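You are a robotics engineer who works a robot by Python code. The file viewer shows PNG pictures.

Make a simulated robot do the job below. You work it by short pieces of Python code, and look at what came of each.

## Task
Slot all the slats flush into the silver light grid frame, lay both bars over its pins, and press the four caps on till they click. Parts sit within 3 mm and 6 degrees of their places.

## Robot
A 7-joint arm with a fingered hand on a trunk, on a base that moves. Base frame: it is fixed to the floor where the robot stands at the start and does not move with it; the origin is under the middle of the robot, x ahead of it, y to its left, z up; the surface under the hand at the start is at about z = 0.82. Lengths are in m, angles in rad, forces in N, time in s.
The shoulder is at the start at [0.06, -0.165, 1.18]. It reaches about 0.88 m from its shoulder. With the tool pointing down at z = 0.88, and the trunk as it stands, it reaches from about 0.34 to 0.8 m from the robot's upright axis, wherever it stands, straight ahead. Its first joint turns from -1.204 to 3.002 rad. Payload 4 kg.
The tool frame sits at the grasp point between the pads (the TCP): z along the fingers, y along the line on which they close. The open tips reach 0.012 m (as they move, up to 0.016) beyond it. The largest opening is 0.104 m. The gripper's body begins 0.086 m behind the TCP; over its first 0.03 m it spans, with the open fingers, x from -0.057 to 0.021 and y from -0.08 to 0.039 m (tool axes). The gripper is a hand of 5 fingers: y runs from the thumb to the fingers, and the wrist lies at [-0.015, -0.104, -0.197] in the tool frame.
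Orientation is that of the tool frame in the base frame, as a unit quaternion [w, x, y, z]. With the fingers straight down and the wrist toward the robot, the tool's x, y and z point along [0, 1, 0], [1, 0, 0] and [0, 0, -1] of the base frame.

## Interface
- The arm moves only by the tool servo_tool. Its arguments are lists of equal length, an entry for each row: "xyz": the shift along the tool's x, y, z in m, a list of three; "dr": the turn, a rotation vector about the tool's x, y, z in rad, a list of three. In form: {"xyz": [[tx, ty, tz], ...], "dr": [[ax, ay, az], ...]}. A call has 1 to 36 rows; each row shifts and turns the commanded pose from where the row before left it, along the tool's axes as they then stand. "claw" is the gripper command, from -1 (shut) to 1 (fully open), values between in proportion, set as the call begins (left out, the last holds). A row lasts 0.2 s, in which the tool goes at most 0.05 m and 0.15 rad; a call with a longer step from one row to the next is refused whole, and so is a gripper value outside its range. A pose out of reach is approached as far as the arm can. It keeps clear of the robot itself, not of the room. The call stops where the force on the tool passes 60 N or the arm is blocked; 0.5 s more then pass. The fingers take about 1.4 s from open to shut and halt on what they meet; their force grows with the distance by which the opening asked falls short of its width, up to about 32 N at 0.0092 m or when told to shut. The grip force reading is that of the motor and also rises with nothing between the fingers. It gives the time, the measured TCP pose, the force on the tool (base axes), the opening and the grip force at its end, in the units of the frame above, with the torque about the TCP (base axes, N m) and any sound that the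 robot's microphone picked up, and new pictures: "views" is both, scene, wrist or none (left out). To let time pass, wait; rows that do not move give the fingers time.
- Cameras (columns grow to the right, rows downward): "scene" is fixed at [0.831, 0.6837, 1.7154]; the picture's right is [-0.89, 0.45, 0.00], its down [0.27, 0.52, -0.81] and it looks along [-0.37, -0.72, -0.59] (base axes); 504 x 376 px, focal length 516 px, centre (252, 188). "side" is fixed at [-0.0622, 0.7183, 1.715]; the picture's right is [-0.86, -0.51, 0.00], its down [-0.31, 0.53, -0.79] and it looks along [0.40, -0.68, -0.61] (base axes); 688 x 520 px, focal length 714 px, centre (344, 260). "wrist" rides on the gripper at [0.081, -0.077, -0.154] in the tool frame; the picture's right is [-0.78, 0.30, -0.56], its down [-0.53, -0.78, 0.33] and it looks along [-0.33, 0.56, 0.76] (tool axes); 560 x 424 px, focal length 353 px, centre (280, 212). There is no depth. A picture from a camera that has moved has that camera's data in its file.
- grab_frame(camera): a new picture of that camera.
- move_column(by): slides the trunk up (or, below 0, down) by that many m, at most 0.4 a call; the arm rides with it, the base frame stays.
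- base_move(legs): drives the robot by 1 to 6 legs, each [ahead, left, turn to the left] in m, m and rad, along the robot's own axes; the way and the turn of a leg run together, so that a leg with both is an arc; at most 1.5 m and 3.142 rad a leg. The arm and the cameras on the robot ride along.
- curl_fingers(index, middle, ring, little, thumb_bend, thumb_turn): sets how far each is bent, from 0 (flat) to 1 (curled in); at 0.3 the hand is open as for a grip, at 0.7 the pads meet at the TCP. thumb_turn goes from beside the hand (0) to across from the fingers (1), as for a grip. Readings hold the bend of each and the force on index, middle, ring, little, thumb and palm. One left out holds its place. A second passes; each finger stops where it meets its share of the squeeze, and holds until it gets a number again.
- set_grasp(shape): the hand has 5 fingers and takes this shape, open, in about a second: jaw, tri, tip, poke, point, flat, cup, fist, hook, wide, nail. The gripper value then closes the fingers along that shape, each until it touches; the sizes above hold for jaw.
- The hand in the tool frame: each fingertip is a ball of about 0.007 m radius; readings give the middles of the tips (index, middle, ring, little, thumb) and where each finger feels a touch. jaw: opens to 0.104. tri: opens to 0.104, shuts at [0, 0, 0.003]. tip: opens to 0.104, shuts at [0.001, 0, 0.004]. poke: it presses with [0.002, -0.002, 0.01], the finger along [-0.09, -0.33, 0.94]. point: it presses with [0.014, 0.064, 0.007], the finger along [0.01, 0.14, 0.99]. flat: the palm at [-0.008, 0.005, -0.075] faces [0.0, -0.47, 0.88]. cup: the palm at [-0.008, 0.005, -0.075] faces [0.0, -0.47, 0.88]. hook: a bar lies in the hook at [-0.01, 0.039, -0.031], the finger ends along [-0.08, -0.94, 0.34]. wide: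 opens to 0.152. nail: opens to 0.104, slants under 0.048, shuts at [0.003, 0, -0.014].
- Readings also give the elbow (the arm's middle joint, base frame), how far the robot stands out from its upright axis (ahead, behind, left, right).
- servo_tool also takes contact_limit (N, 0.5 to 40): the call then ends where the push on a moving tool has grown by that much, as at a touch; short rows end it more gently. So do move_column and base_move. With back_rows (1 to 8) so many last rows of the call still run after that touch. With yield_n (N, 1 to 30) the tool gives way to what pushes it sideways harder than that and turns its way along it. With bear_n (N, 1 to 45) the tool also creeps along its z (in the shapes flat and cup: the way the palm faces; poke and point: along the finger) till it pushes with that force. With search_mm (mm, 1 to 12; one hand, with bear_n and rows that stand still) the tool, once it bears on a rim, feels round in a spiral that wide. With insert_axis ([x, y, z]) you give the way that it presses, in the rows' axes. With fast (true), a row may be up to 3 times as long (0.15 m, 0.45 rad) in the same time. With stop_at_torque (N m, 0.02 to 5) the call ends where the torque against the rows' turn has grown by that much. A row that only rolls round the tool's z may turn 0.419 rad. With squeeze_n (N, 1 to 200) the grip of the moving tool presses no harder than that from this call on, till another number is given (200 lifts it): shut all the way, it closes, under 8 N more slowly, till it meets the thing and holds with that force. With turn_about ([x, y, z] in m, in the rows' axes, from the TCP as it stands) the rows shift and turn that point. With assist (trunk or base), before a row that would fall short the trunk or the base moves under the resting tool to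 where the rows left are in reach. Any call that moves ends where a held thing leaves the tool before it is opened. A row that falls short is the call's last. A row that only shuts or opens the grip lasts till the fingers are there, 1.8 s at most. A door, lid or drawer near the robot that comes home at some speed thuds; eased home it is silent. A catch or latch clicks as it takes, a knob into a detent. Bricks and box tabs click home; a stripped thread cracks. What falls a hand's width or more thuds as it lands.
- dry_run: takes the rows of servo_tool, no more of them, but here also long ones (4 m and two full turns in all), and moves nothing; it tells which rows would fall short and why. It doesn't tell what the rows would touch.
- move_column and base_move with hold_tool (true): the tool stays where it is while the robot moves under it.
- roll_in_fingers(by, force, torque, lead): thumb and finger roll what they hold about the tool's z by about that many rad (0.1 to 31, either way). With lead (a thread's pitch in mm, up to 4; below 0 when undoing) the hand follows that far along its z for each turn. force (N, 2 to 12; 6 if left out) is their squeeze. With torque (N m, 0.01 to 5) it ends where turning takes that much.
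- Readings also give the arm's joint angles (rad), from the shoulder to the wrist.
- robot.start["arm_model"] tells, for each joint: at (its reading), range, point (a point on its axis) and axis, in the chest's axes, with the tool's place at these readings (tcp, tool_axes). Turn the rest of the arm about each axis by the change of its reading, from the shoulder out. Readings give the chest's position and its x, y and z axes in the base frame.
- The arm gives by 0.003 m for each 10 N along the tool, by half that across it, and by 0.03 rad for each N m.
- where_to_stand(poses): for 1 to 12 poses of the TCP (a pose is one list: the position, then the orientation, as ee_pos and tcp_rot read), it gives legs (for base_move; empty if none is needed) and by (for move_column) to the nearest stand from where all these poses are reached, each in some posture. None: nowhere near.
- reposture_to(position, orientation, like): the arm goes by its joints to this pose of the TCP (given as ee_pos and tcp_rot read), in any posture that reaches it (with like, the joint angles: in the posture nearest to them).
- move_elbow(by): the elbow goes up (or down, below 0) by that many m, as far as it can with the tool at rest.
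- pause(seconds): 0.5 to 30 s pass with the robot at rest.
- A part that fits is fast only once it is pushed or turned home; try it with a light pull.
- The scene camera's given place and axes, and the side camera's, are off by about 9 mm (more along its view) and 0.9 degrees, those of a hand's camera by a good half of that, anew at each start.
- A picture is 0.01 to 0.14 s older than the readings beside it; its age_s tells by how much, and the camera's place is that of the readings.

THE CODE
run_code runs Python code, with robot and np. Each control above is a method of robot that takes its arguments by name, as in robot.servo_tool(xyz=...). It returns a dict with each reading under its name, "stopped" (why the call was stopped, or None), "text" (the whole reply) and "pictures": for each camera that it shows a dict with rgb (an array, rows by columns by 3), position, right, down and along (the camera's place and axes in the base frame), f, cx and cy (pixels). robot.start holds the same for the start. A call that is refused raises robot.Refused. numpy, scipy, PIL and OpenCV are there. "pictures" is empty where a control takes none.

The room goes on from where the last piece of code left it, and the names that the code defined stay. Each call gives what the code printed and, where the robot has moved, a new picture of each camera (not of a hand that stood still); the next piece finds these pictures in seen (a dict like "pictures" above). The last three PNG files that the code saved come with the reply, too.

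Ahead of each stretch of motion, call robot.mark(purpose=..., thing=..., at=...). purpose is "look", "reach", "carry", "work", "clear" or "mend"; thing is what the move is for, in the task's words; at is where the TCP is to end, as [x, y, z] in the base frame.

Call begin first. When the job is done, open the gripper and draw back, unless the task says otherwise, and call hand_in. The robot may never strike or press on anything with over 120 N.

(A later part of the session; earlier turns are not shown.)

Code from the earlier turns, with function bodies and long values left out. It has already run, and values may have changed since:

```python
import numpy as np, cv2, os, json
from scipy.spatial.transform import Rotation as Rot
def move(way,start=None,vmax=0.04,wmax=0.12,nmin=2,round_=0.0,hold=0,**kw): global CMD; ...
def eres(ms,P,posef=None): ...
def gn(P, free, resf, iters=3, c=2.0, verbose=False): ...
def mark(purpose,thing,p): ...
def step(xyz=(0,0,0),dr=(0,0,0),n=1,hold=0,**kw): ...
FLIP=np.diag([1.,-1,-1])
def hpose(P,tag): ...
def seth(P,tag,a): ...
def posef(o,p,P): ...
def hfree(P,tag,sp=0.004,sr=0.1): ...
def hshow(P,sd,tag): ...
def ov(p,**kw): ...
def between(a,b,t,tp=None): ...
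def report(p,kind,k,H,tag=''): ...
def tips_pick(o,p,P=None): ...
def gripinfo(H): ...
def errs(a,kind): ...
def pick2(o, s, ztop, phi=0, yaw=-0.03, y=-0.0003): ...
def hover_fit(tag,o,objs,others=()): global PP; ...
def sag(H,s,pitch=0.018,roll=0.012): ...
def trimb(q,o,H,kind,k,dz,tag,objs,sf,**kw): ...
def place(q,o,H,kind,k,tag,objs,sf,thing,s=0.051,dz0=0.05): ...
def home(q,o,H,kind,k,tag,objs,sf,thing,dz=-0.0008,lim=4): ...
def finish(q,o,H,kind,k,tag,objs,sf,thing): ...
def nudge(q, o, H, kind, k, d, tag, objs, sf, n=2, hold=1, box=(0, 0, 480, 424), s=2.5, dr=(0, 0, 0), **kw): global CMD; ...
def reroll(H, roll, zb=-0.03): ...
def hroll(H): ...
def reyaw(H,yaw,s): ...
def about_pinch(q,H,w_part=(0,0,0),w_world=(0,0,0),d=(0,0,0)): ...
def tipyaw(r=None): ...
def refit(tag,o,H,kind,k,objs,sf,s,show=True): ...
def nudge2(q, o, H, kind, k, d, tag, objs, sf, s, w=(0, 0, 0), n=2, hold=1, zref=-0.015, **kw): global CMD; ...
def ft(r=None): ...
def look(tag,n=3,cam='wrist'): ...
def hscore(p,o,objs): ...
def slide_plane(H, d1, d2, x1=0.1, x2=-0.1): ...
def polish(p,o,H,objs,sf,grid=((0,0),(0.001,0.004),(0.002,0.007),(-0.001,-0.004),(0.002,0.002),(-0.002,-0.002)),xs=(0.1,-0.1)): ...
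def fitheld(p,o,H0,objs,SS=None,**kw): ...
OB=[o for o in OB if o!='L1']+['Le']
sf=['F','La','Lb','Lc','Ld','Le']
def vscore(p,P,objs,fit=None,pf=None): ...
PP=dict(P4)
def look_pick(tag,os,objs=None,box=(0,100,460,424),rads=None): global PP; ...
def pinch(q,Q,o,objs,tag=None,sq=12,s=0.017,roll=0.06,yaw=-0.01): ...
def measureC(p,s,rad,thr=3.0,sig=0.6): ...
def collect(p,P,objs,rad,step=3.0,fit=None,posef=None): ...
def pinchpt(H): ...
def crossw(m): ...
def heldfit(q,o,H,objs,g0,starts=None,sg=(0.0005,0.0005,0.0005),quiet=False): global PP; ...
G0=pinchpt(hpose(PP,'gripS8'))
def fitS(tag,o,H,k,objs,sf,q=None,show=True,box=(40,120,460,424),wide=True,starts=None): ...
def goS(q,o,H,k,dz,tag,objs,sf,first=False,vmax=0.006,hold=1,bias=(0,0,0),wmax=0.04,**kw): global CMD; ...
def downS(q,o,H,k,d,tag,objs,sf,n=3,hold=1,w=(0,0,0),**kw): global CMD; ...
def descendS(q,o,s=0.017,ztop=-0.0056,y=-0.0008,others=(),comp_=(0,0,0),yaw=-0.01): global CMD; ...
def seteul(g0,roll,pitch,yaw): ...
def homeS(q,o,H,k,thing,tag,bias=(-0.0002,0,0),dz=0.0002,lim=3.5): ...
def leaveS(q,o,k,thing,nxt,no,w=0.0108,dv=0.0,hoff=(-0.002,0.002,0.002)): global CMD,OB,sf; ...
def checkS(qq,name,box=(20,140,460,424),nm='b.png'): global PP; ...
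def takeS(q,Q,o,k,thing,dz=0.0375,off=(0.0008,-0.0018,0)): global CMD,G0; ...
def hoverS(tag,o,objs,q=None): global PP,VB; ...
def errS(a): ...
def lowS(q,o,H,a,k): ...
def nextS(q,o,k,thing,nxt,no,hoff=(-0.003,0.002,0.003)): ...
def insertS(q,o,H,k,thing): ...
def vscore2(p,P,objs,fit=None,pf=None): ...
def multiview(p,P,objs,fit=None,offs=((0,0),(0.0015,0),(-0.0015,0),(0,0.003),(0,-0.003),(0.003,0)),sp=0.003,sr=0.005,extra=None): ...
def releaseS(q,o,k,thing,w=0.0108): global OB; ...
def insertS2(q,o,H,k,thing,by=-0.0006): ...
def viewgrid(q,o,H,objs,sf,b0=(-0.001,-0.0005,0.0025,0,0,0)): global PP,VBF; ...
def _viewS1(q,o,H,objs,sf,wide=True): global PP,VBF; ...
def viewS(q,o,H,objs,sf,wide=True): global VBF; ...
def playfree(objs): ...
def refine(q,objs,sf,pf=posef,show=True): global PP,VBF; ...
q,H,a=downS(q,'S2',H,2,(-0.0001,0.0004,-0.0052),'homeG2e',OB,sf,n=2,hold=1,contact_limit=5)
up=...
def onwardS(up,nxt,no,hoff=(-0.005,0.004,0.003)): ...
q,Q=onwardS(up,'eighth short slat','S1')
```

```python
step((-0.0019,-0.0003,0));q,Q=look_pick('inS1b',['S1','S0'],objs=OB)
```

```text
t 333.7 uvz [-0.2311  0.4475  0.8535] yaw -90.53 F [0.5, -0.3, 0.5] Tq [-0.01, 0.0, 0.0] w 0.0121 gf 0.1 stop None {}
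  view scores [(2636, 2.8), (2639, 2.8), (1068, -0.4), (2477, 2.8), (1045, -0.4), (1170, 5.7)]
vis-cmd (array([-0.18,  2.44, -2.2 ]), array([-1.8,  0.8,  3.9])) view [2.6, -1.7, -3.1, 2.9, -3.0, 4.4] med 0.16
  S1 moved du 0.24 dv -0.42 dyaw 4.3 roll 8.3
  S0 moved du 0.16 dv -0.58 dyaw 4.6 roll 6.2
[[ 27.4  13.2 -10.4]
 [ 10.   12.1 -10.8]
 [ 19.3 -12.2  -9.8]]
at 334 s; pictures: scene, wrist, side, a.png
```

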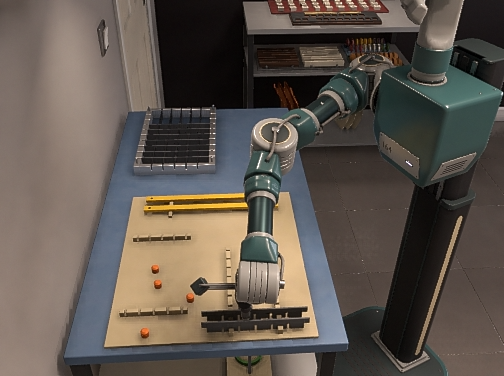

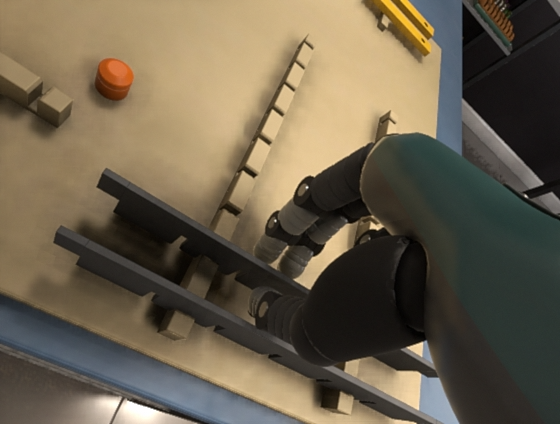

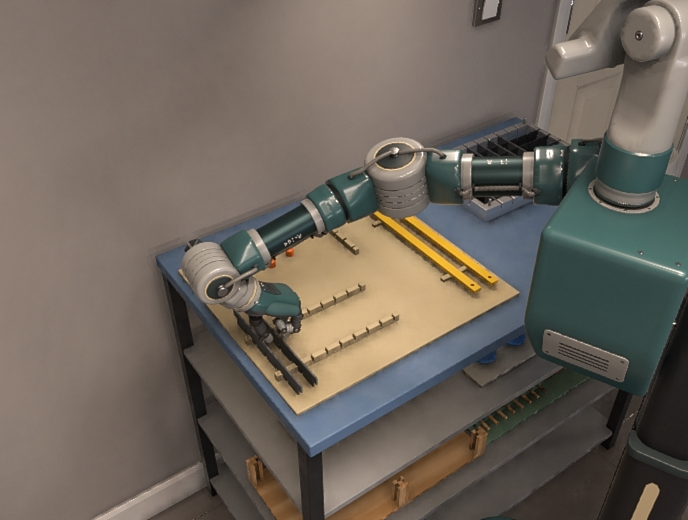

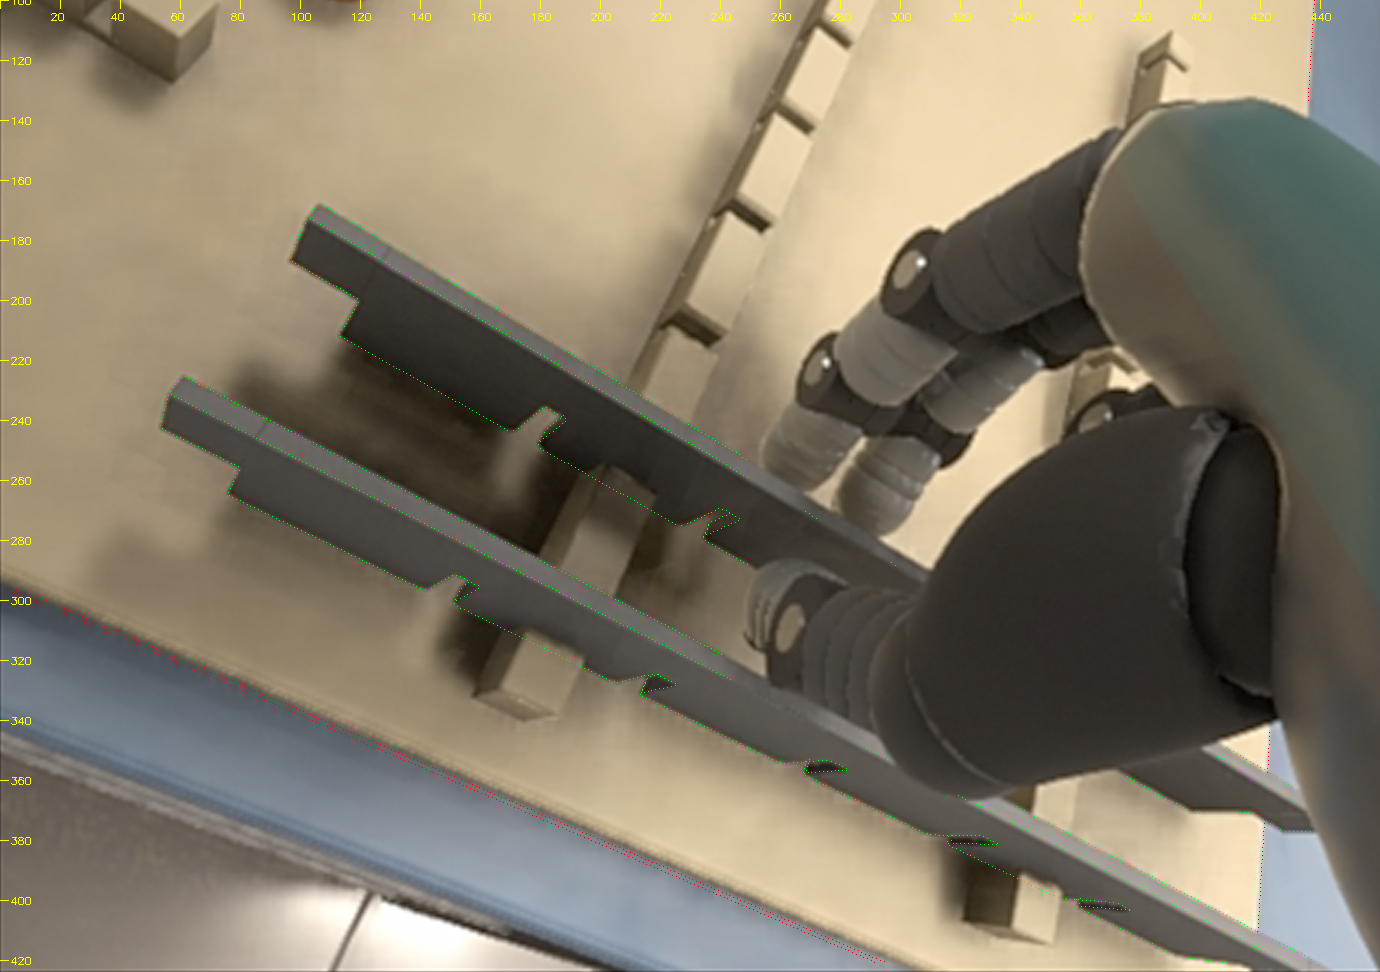

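```python
step((-0.0019,0,0));q,Q=look_pick('inS1c',['S1','S0'],objs=OB);t=tips_pick('S1',q)
if 15.8<t[[0,1],0].mean()<17.9:
    q,H,a=takeS(q,Q,'S1',3,'eighth short slat',off=(0.0035,-0.004,0.003))
    print(errS(a) if a else None)
    if a and errS(a)[0]<8 and abs(errS(a)[1])<8 and a[0][2]>0.034:
        q,H,a=lowS(q,'S1',H,a,3);print(errS(a))
```

```text
t 334.3 uvz [-0.2307  0.4453  0.8536] yaw -90.52 F [-0.7, 0.9, 0.0] Tq [0.0, 0.0, -0.01] w 0.0121 gf 0.0 stop None {}
  view scores [(2700, 1.2), (2700, 1.2), (994, 1.0), (2700, 1.2), (2007, 6.3), (1207, 4.2)]
vis-cmd (array([-0.11, -0.42, -2.49]), array([-0.8,  0.9,  3.9])) view [1.0, -2.8, -0.9, 2.4, -2.1, 4.3] med 0.16
  S1 moved du 0.26 dv -0.47 dyaw 4.3 roll 8.6
  S0 moved du 0.19 dv -0.63 dyaw 4.6 roll 5.3
[[ 24.5  13.2 -10.7]
 [  7.2  12.1 -11.1]
 [ 16.5 -12.2 -10.1]]
at 334 s; pictures: scene, wrist, side, a.png
```

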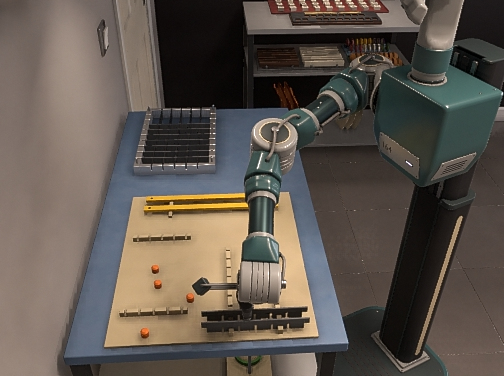

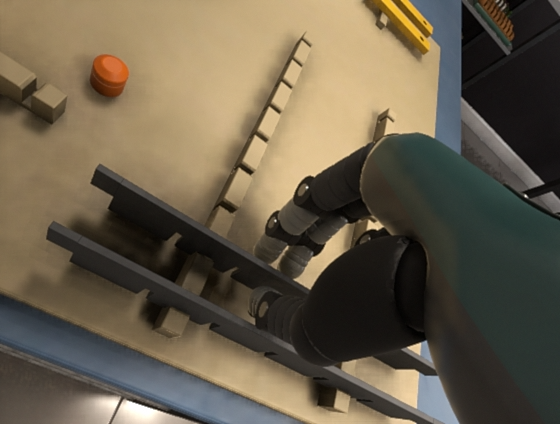

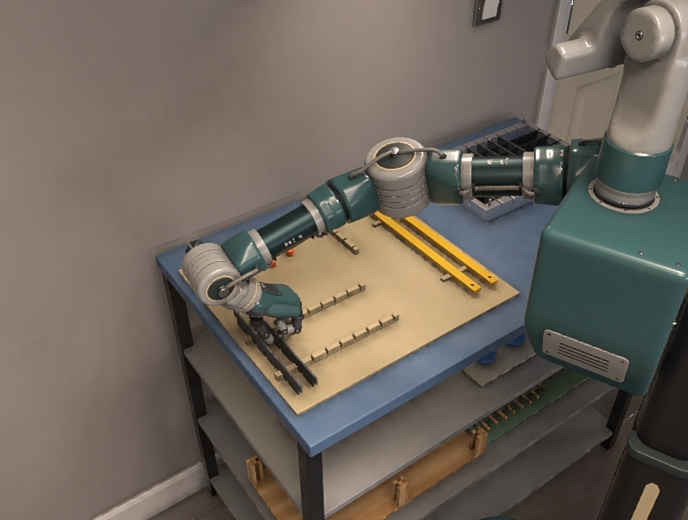

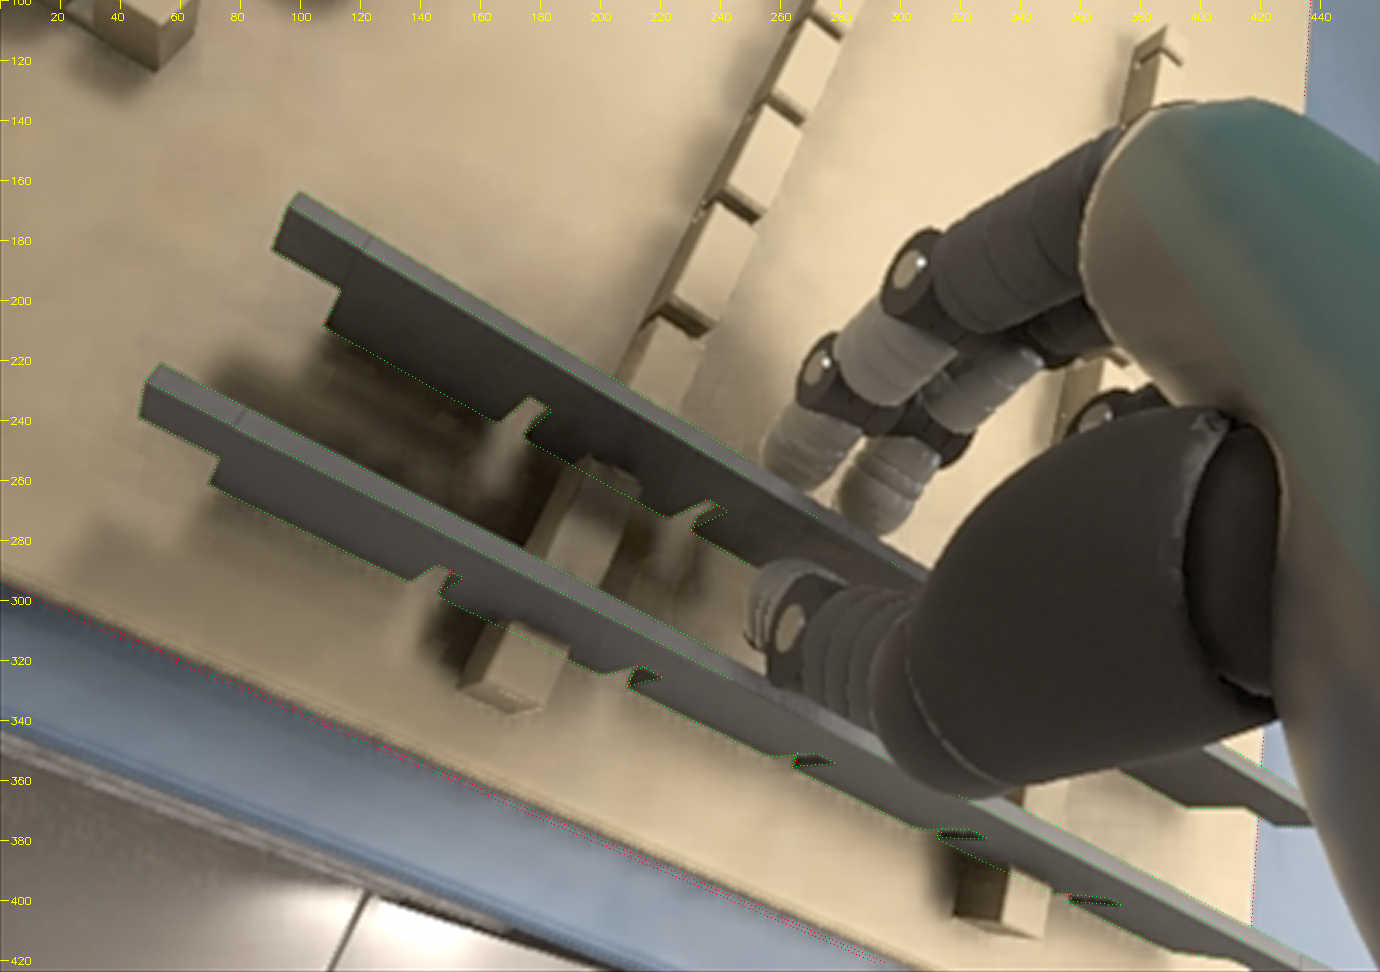

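```python
q,H,a=takeS(q,Q,'S1',3,'eighth short slat',off=(0.0035,-0.004,0.003))
print(errS(a) if a else None)
if a and errS(a)[0]<8 and abs(errS(a)[1])<8 and a[0][2]>0.034:
    q,H,a=lowS(q,'S1',H,a,3);print(errS(a))
```

```text
t 335.8 uvz [-0.2305  0.4452  0.8533] yaw -90.41 F [0.6, 0.2, 0.5] Tq [-0.02, 0.02, 0.01] w 0.0021 gf 11.9 stop None {}
335.8 11.9 [5.0, 4.9] 9.9 [[7.7, 6.3, 4.2], [-10.3, 5.1, 3.7], [0.1, -7.5, 1.4]] [[7.9, 1.7, 3.0], [-10.3, 0.9, 2.2], [0.0, -2.2, 2.7]]
  view scores [(2019, 1.4), (2019, 1.4), (518, -0.5), (2019, 1.4), (2019, 1.4), (885, 4.6)]
gripS1 in hand: x=-16.39±0.06 y=1.21±0.12 z=-8.25±0.21 roll=80.90±2.40 pitch=-7.05±2.32 yaw=-13.92±1.03
  view 1.2±0.1 -3.1±0.3 -1.3±0.3 6.2±1.8 -4.2±0.5 0.6±0.5 | vis-cmd (array([ 0.15, -0.44, -3.27]), array([ 2.4, -1.5,  0.8])) {'S1wr': 229, 'S0wr': 174, 'B0wr': 40, 'B1wr': 24, 'Twr': 33} med 0.15
  pinch point in part frame (s, side, height) [ 16.5   0.1 -11.2]
t 337.3 uvz [-0.2313  0.4451  0.9023] yaw -90.52 F [0.2, -0.2, 1.1] Tq [-0.01, 0.02, 0.02] w 0.0009 gf 11.9 stop None {}
337.3 11.9 [4.9, 4.8] 9.4 [[7.7, 6.3, 4.2], [-8.2, 5.8, 4.5], [0.1, -7.5, 1.4]] [[7.0, 0.9, 3.5], [-9.2, 0.8, 2.6], [0.1, -2.0, 2.9]]
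  held scores [(391, -20), (434, -53), (2083, 4), (428, -27), (2083, 4), (2083, 4), (2083, 4), (2083, 4), (2083, 4), (2083, 4), (2083, 4), (2083, 4)]
upS1 in hand: x=-16.60±0.04 y=0.74±0.08 z=-7.84±0.14 roll=83.01±2.32 pitch=4.46±1.57 yaw=-4.42±0.64
t 343.8 uvz [0.6094 0.6438 0.8835] yaw -90.85 F [0.3, -0.4, -0.2] Tq [0.01, 0.01, 0.03] w 0.0002 gf 12.2 stop None {}
[1.717, 1.375, -2.166, 1.012, -2.051, 1.309, -1.332]
343.8 12.2 [5.4, 4.8] 10.3 [[8.3, 5.3, 3.9], [-8.8, 6.7, 2.6], [0.1, -7.5, 1.4]] [[7.9, -0.4, 4.2], [-9.2, 0.7, 3.1], [0.5, -2.1, 3.1]]
  view scores [2299, 2299, 2160, 2310, 2298, 2298, 2299, 2299, 2299, 2299, 921, 1465, 1127, 1680, 2161] [-1.1  0.1  1.5  0.9 -4.6 -2.3] sd u 0.13 med 0.50 vis-cmd (array([-4.92,  1.84, -4.94]), array([-11.2,   2.1,  -3.5]))
  held scores [(1248, 42), (771, -10), (1016, 32), (1244, 32), (1088, 35), (1261, 35), (1247, 36), (857, 64), (860, 64), (857, 64)]
hovG1 in hand: x=-16.34±0.04 y=1.90±0.09 z=-7.57±0.16 roll=188.46±2.72 pitch=34.79±1.84 yaw=-20.35±0.76
  vs slot: centre [-1.83  0.27 35.57] rpy [107.7 -17.7  14.8] tab bottoms +x [105.55   3.48  22.56] -x [-108.73    0.3    18.76]
(np.float64(3.4794825220011547), np.float64(-1.3529999262938177), np.float64(3.791740790731753))
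t 345.1 uvz [0.6119 0.646  0.8786] yaw -91.45 F [0.3, 0.7, 0.2] Tq [0.0, -0.01, 0.01] w 0.0002 gf 12.7 stop None {}
345.1 12.7 [5.3, 4.8] 10.4 [[8.3, 5.3, 3.9], [-8.8, 6.7, 2.6], [0.1, -7.5, 1.4]] [[8.3, -0.4, 3.8], [-9.9, 0.9, 3.0], [-1.0, -1.8, 2.4]]
  F uvz [-0.8 -0.   0.2]
  view scores [1980, 1979, 1493, 1980, 1300, 1980, 1980] [-1.8  0.7  1.1  1.3 -5.6 -1.3] sd u 0.10 med 0.57 vis-cmd (array([-1.21,  1.58, -0.09]), array([ 1.8, -5.4,  1.1]))
  view scores [1980, 1979, 1493, 1980, 1300, 1980, 1980, 1980, 1980, 1980, 1980, 1301, 1988, 1566, 1897] [-1.8  0.7  1.1  1.3 -5.6 -1.3] sd u 0.10 med 0.58 vis-cmd (array([-1.22,  1.59, -0.09]), array([ 1.7, -5.4,  1.1]))
  held scores [(1383, 41), (1204, 28), (1233, 37), (1205, 29), (1239, 37), (1204, 29), (1242, 38), (751, 60), (1245, 39), (741, 67)]
lowG1 in hand: x=-16.59±0.04 y=0.04±0.08 z=-6.11±0.16 roll=94.59±2.37 pitch=40.62±1.69 yaw=-24.04±0.71
  vs slot: centre [ 1.06  1.9  29.6 ] rpy [-99.1  -6.8   5.9] tab bottoms +x [108.34   1.05  15.4 ] -x [-105.99   -0.21   13.95]
  asked (array([ 2.33,  1.45, -4.4 ]), array([ -17.8, -107.7,  -15.9])) got (array([ 1.11,  3.04, -4.49]), array([ -15.9, -113.1,  -14.9]))
(np.float64(1.0484752224419343), np.float64(1.2825228312196044), np.float64(1.4539291508014023))
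at 345 s; pictures: scene, wrist, side, b.png, a.png
```

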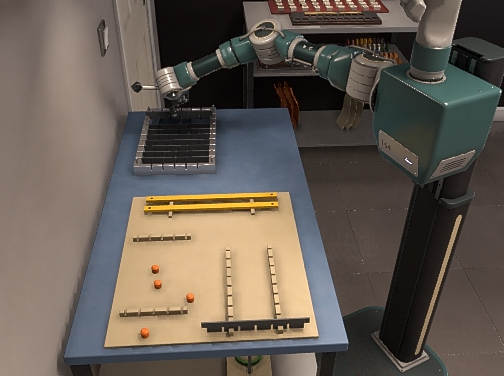

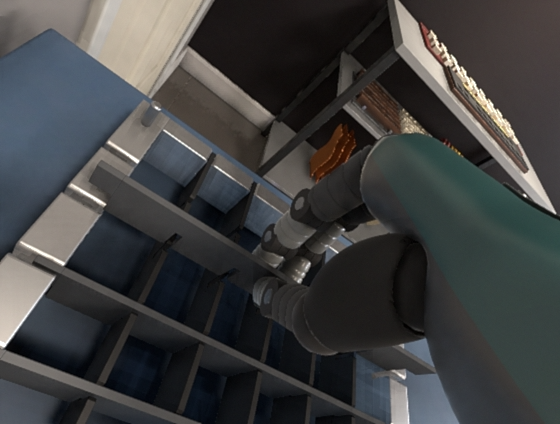

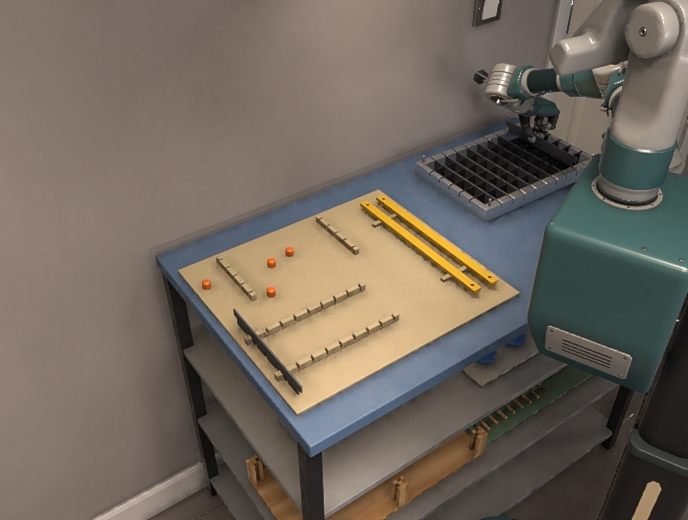

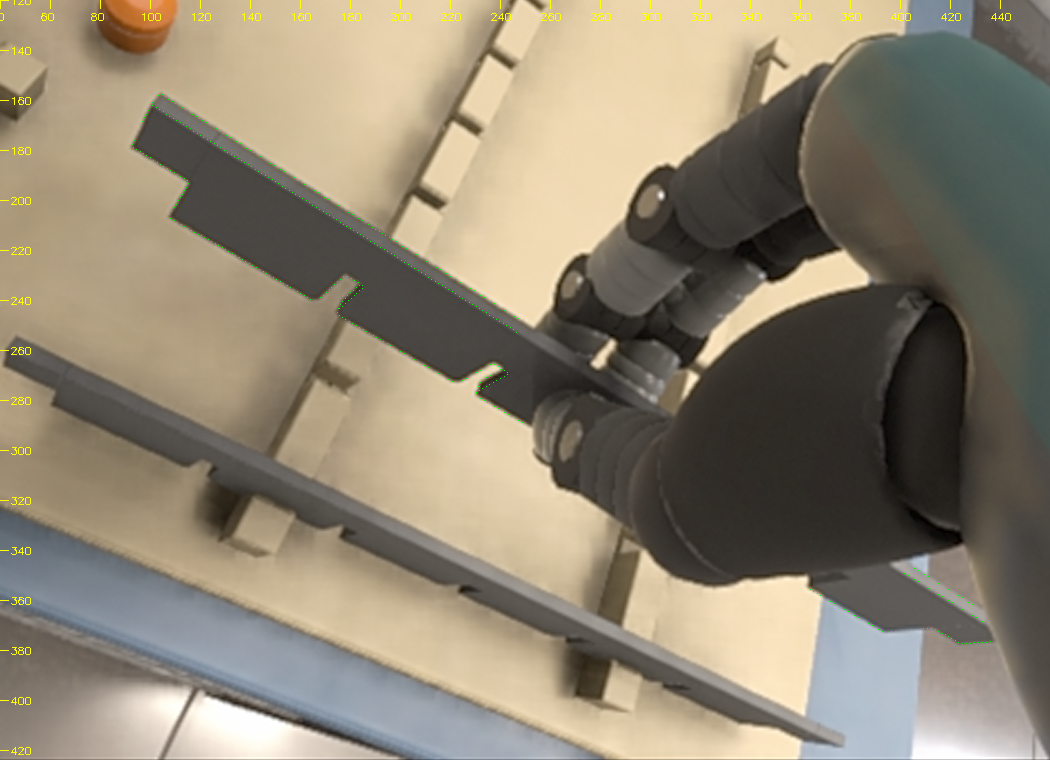

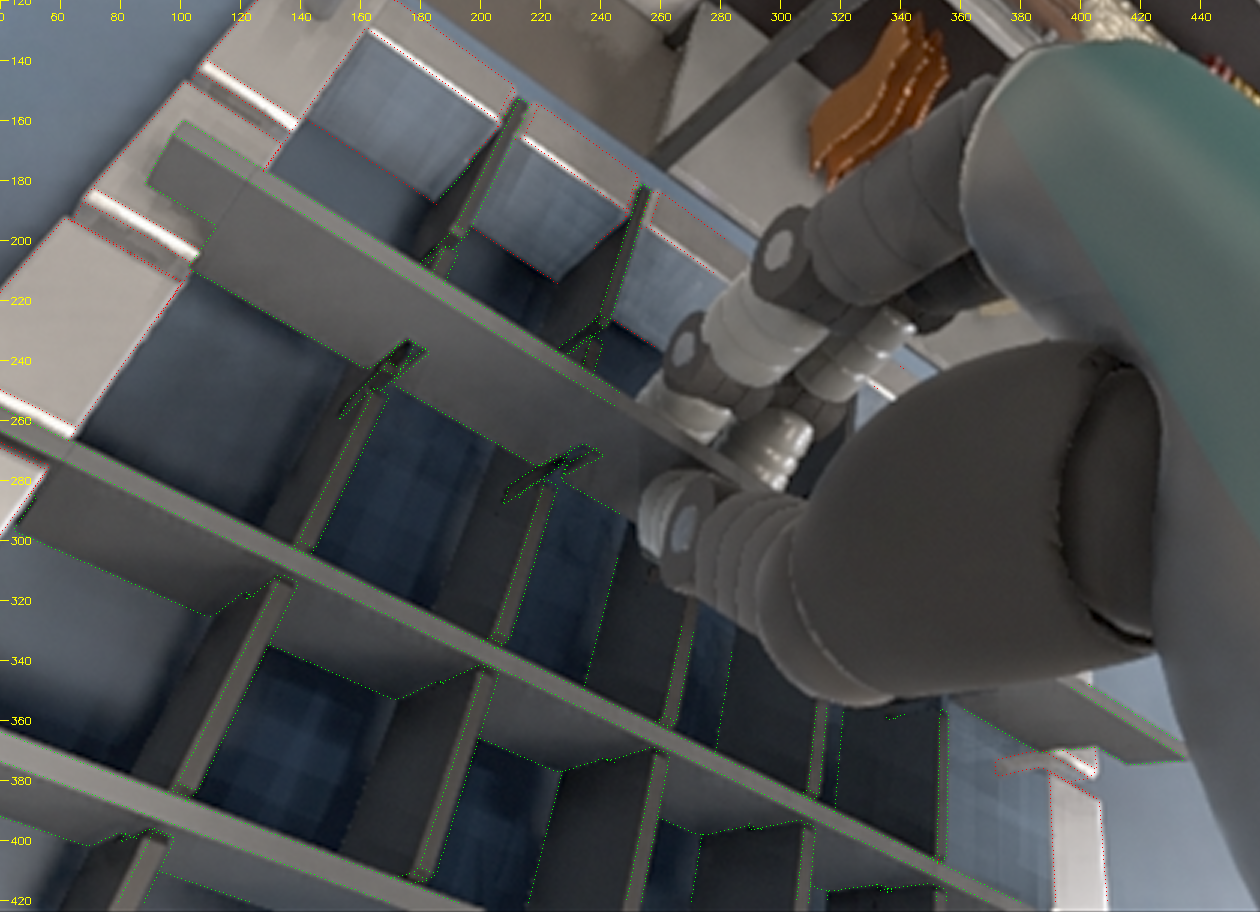

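```python
print(G0)
def heldfit(q,o,H,objs,g0,starts=None,sg=(0.0003,0.0003,0.0002),quiet=False,roll=None,rs=0.004):
    global PP
    tag=q['tag'];res=[]
    e=Rot.from_matrix(H[1]@FLIP.T).as_euler('xyz')
    r0=e[0] if roll is None else roll
    for dp,dy in starts or ((0,0),(0.02,-0.008),(-0.02,0.008),(0.04,-0.016),(0,0.015),(0,-0.015),(0.02,0.01),(0.02,-0.025)):
        R=Rot.from_euler('xyz',[r0,e[1]+dp,e[2]+dy]).as_matrix()@FLIP;H0=(np.array([0,0,0.003])-R@g0,R)
        seth(PP,tag,H0);fr=hfree(PP,tag,0.003,0.05);P2=PP
        for rad in (3,2.5,2,1.5,1.2):
            ms=collect(q,P2,objs,rad,fit=[o],step=1.5,posef=posef)
            w=np.concatenate([np.where(crossw(m),0.7,0.3) for m in ms])
            def rf(P):
                a=eres(ms,P,posef)*w;h=hpose(P,tag);return np.r_[a,(pinchpt(h)-g0)/sg,(Rot.from_matrix(h[1]@FLIP.T).as_euler('xyz')[0]-r0)/rs],len(a)
            P2,sd,r=gn(P2,fr,rf,1,c=1.2*max(1,rad/2))
        ms=collect(q,P2,objs,1.2,fit=[o],step=1.5,posef=posef);r=eres(ms,P2,posef);cw=np.concatenate([crossw(m) for m in ms]);st=np.concatenate([m['st'] for m in ms])
        sc=np.exp(-0.5*(r/1.0)**2)*np.sqrt(st);h=hpose(P2,tag)
        pen=1.0 if abs(Rot.from_matrix(h[1]@FLIP.T).as_euler('xyz')[0]-r0)<0.03 and abs(pinchpt(h)[2]-g0[2])<0.001 else 0.6
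        res.append(((sc[cw].sum()*3+sc[~cw].sum())*pen,P2,sd,sc[cw].sum()))
    _,PP,sd,_=max(res,key=lambda r:r[0])
    if not quiet: print('  held scores',[(round(r[0]),round(Rot.from_matrix(hpose(r[1],tag)[1]@FLIP.T).as_euler('xyz')[1]*1000)) for r in res]);hshow(PP,sd,tag)
    return hpose(PP,tag)
refine(q,OB,sf)
H=heldfit(q,'S1',H,OB,G0,starts=[(dp,dy) for dp in(-0.03,-0.015,0,0.015) for dy in (-0.01,0,0.01)],roll=0.085);gripinfo(H);a=report(q,'S',3,H);ov(q,objs=OB,box=(60,130,300,310),s=5,name='a.png');ov(q,objs=OB,box=(340,320,460,424),s=8,name='b.png')
```

```text
[ 0.01638291 -0.00011716 -0.01137623]
  refined 1989 -> 2264 [-1.4  1.   0.8  0.1 -5.4 -1.7] med 0.49
   {'La.v': 0.4, 'La.u': 0.4, 'Lb.v': 0.52, 'Lb.u': 0.21, 'Lc.v': 0.16, 'Lc.u': -0.09, 'Ld.v': 0.14, 'Ld.u': 0.2, 'Le.v': 0.34, 'Le.u': 0.19, 'Sf5.u': 0.3, 'Sf6.u': 0.12}
  held scores [(1271, 49), (1135, 44), (755, 20), (1032, 37), (1059, 41), (730, 59), (837, 50), (752, 20), (730, 59), (619, 44), (730, 59), (730, 59)]
lowG1 in hand: x=-16.81±0.05 y=-0.46±0.07 z=-7.06±0.13 roll=88.02±1.94 pitch=48.84±1.66 yaw=-28.20±0.69
  pinch point in part frame (s, side, height) [ 16.3  -1.9 -10.7]
  vs slot: centre [ 0.99  2.33 30.23] rpy [-105.3  -12.9   11.1] tab bottoms +x [108.36   1.95  16.7 ] -x [-105.95   -0.43   13.93]
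at 345 s; pictures: a.png, b.png
```

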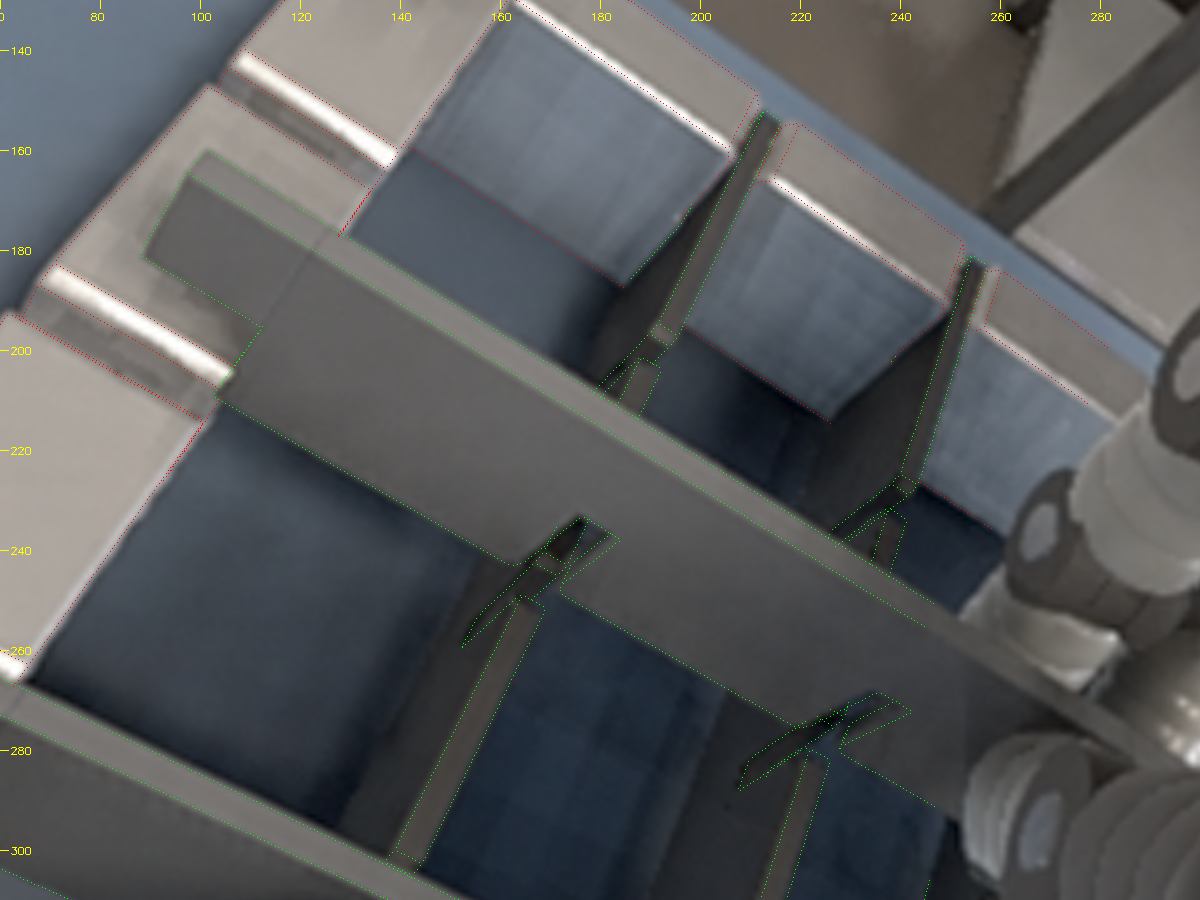

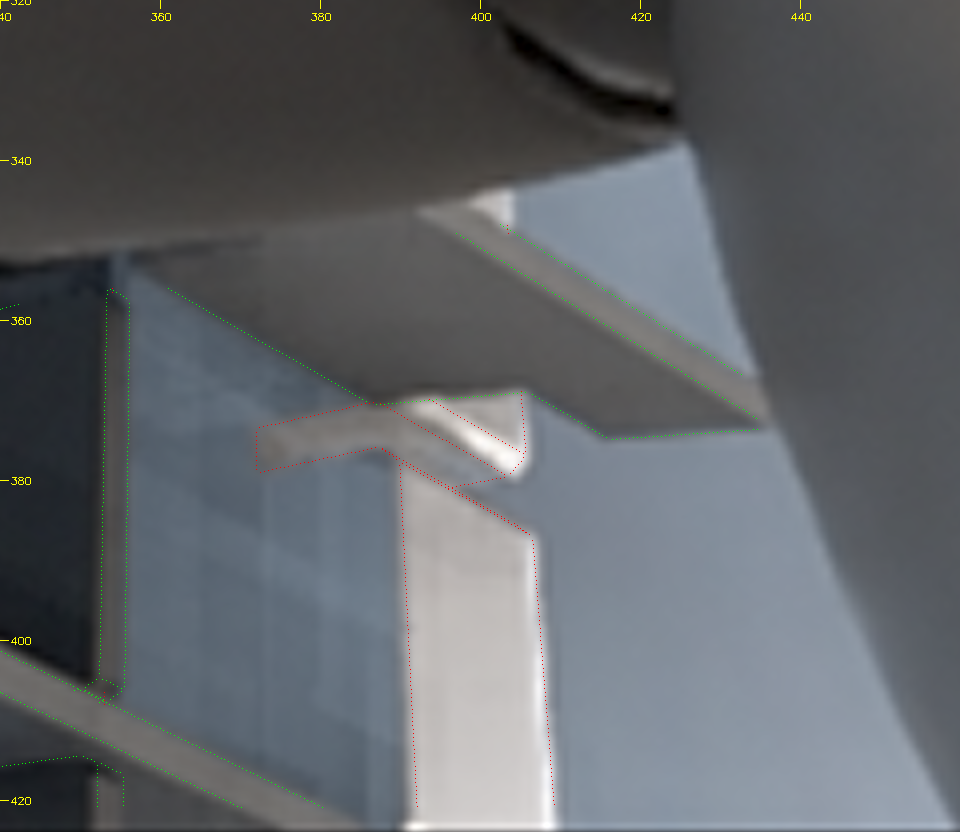

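```python
for gz in (-0.0095,-0.0085):
    g=G0.copy();g[2]=gz;g[1]=-0.0005
    H2=heldfit(q,'S1',H,OB,g,starts=[(dp,dy) for dp in(-0.02,-0.01,0.0) for dy in (0,0.008)],roll=0.088,sg=(0.0005,0.001,0.001),rs=0.01);gripinfo(H2);a=report(q,'S',3,H2)
ov(q,objs=OB,box=(60,130,300,310),s=5,name='a.png');ov(q,objs=OB,box=(340,320,460,424),s=8,name='b.png')
```

```text
held scores [(1391, 39), (1391, 39), (1391, 39), (1391, 39), (1391, 39), (1391, 39)]
lowG1 in hand: x=-16.56±0.04 y=0.13±0.08 z=-5.90±0.16 roll=95.50±2.33 pitch=39.21±1.69 yaw=-23.26±0.71
  pinch point in part frame (s, side, height) [16.2 -1.2 -9.5]
  vs slot: centre [ 1.19  1.52 29.2 ] rpy [-98.   -4.4   4.4] tab bottoms +x [108.43   0.53  14.74] -x [-105.91   -0.41   13.8 ]
  held scores [(1387, 39), (1387, 39), (1387, 39), (1387, 39), (1387, 39), (1387, 39)]
lowG1 in hand: x=-16.55±0.04 y=0.18±0.08 z=-5.81±0.16 roll=96.18±2.32 pitch=38.61±1.68 yaw=-22.92±0.71
  pinch point in part frame (s, side, height) [16.2 -1.1 -9.4]
  vs slot: centre [ 1.2   1.46 29.11] rpy [-97.3  -3.9   4. ] tab bottoms +x [108.43   0.43  14.6 ] -x [-105.9    -0.42   13.77]
at 345 s; pictures: a.png, b.png
```

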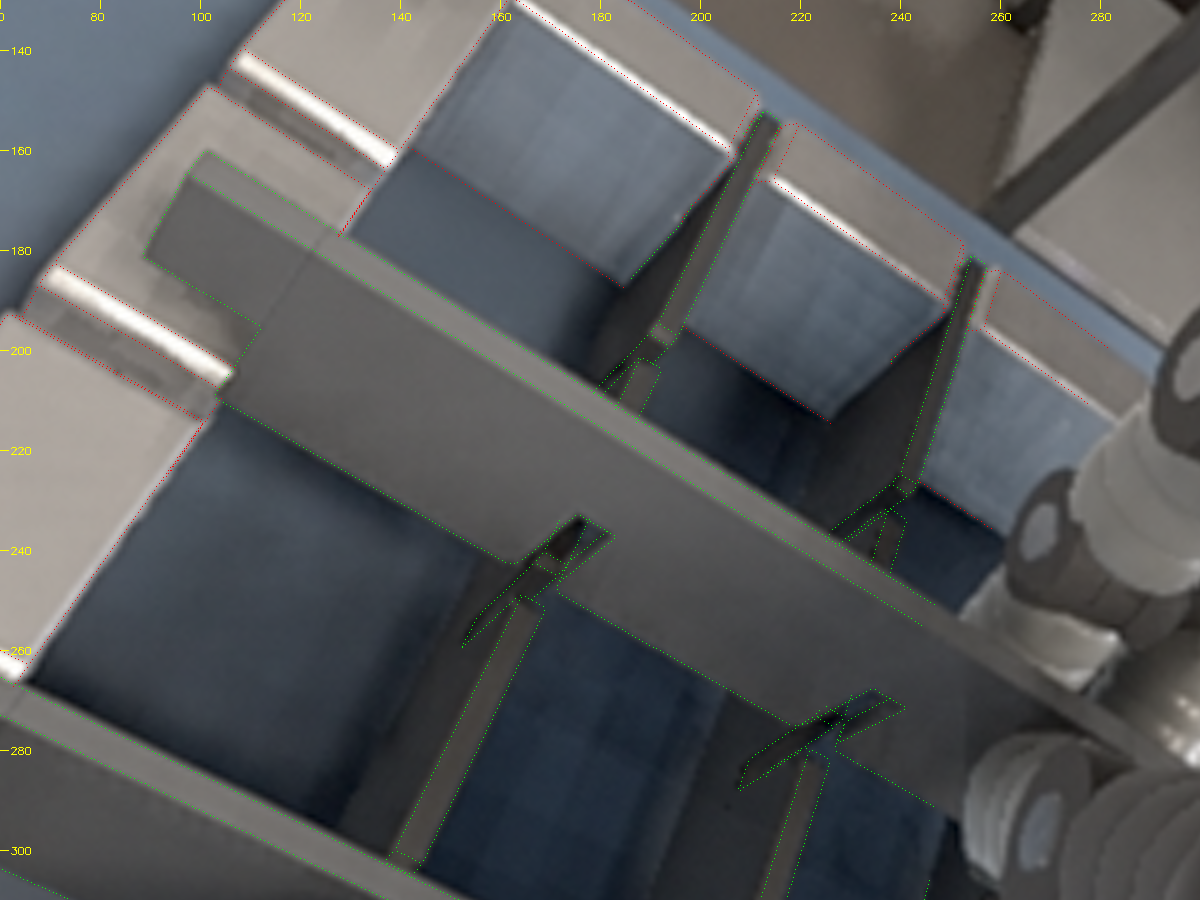

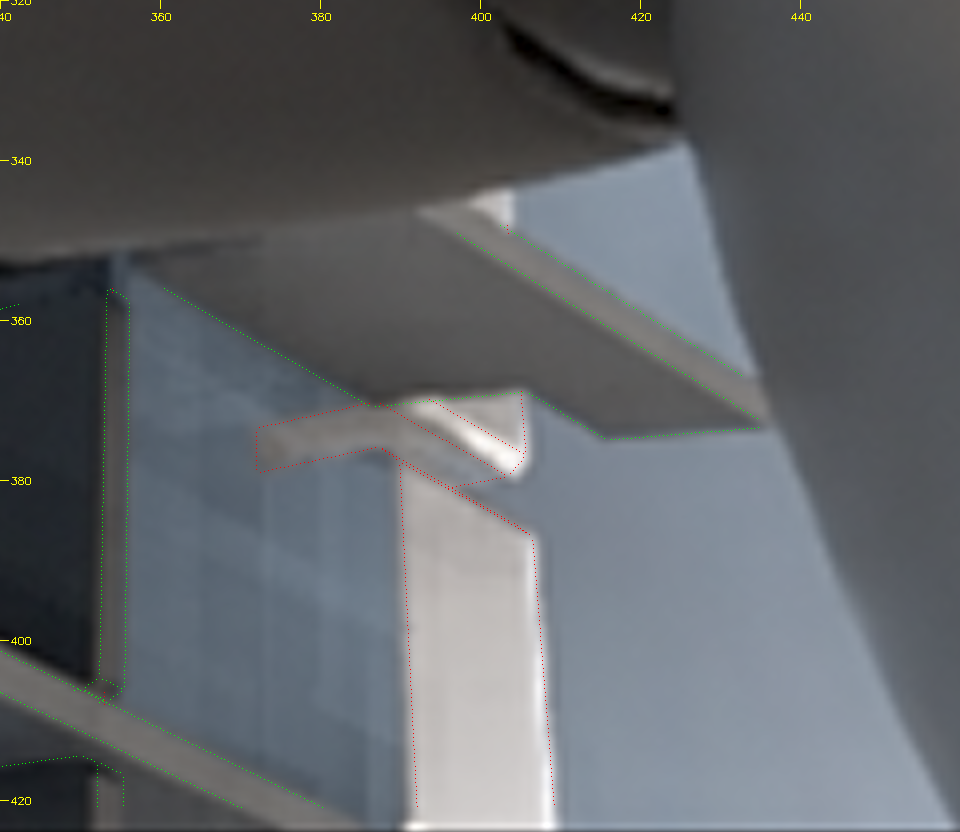

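```python
H=H2;G0=np.array([0.0162,-0.0011,-0.0095])
q,H,a=goS(q,'S1',H,3,0.0305,'lowG1b',OB,sf,first=False,vmax=0.003,wmax=0.05,bias=(0.0002,-0.0004,0));print(errS(a))
```

```text
t 346.4 uvz [0.6126 0.6447 0.8786] yaw -91.42 F [-0.7, -0.6, -1.0] Tq [0.03, 0.0, 0.02] w 0.0008 gf 11.5 stop None {}
346.4 11.5 [5.4, 4.4] 9.9 [[8.3, 5.3, 3.9], [-8.8, 6.7, 2.6], [0.1, -7.5, 1.4]] [[8.3, 0.6, 3.0], [-10.0, 0.9, 3.4], [0.3, -2.1, 3.3]]
  F uvz [ 0.8 -0.4 -1. ]
  view scores [1295, 2407, 2082, 1193, 1376, 1392, 1093] [ 0.4  0.5  1.6 -0.2 -5.  -1.3] sd u 0.12 med 0.48 vis-cmd (array([ 1.53, -1.27, -0.78]), array([0.5, 2.7, 0.2]))
  view scores [1295, 2407, 2082, 1193, 1376, 1392, 1093, 1115, 1394, 1066, 1376, 726, 801, 2408, 1630] [ 0.5  0.5  1.6 -0.2 -5.  -1.3] sd u 0.12 med 0.48 vis-cmd (array([ 1.53, -1.27, -0.77]), array([0.6, 2.7, 0.2]))
  held scores [(161, -12), (430, 9), (320, 13), (436, 9), (341, 31), (1334, 60), (360, 48), (1335, 60), (1186, 80), (1335, 60)]
lowG1b in hand: x=-16.50±0.04 y=-0.16±0.07 z=-5.64±0.12 roll=90.27±1.97 pitch=59.96±1.40 yaw=-3.58±0.60
  vs slot: centre [-1.07 -1.64 29.52] rpy [ -3.8 -27.5 -13.1] tab bottoms +x [106.46  -3.1   17.47] -x [-107.78   -0.3    11.57]
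  asked (array([ 1.23, -1.07,  1.28]), array([ 0.4, 97.3,  0.5])) got (array([ 2.77, -2.34,  0.5 ]), array([  1. , 100.1,   0.7]))
(np.float64(3.1015211277015076), np.float64(-0.24941422042779937), np.float64(5.8889907258336605))
at 346 s; pictures: scene, wrist, side, a.png
```

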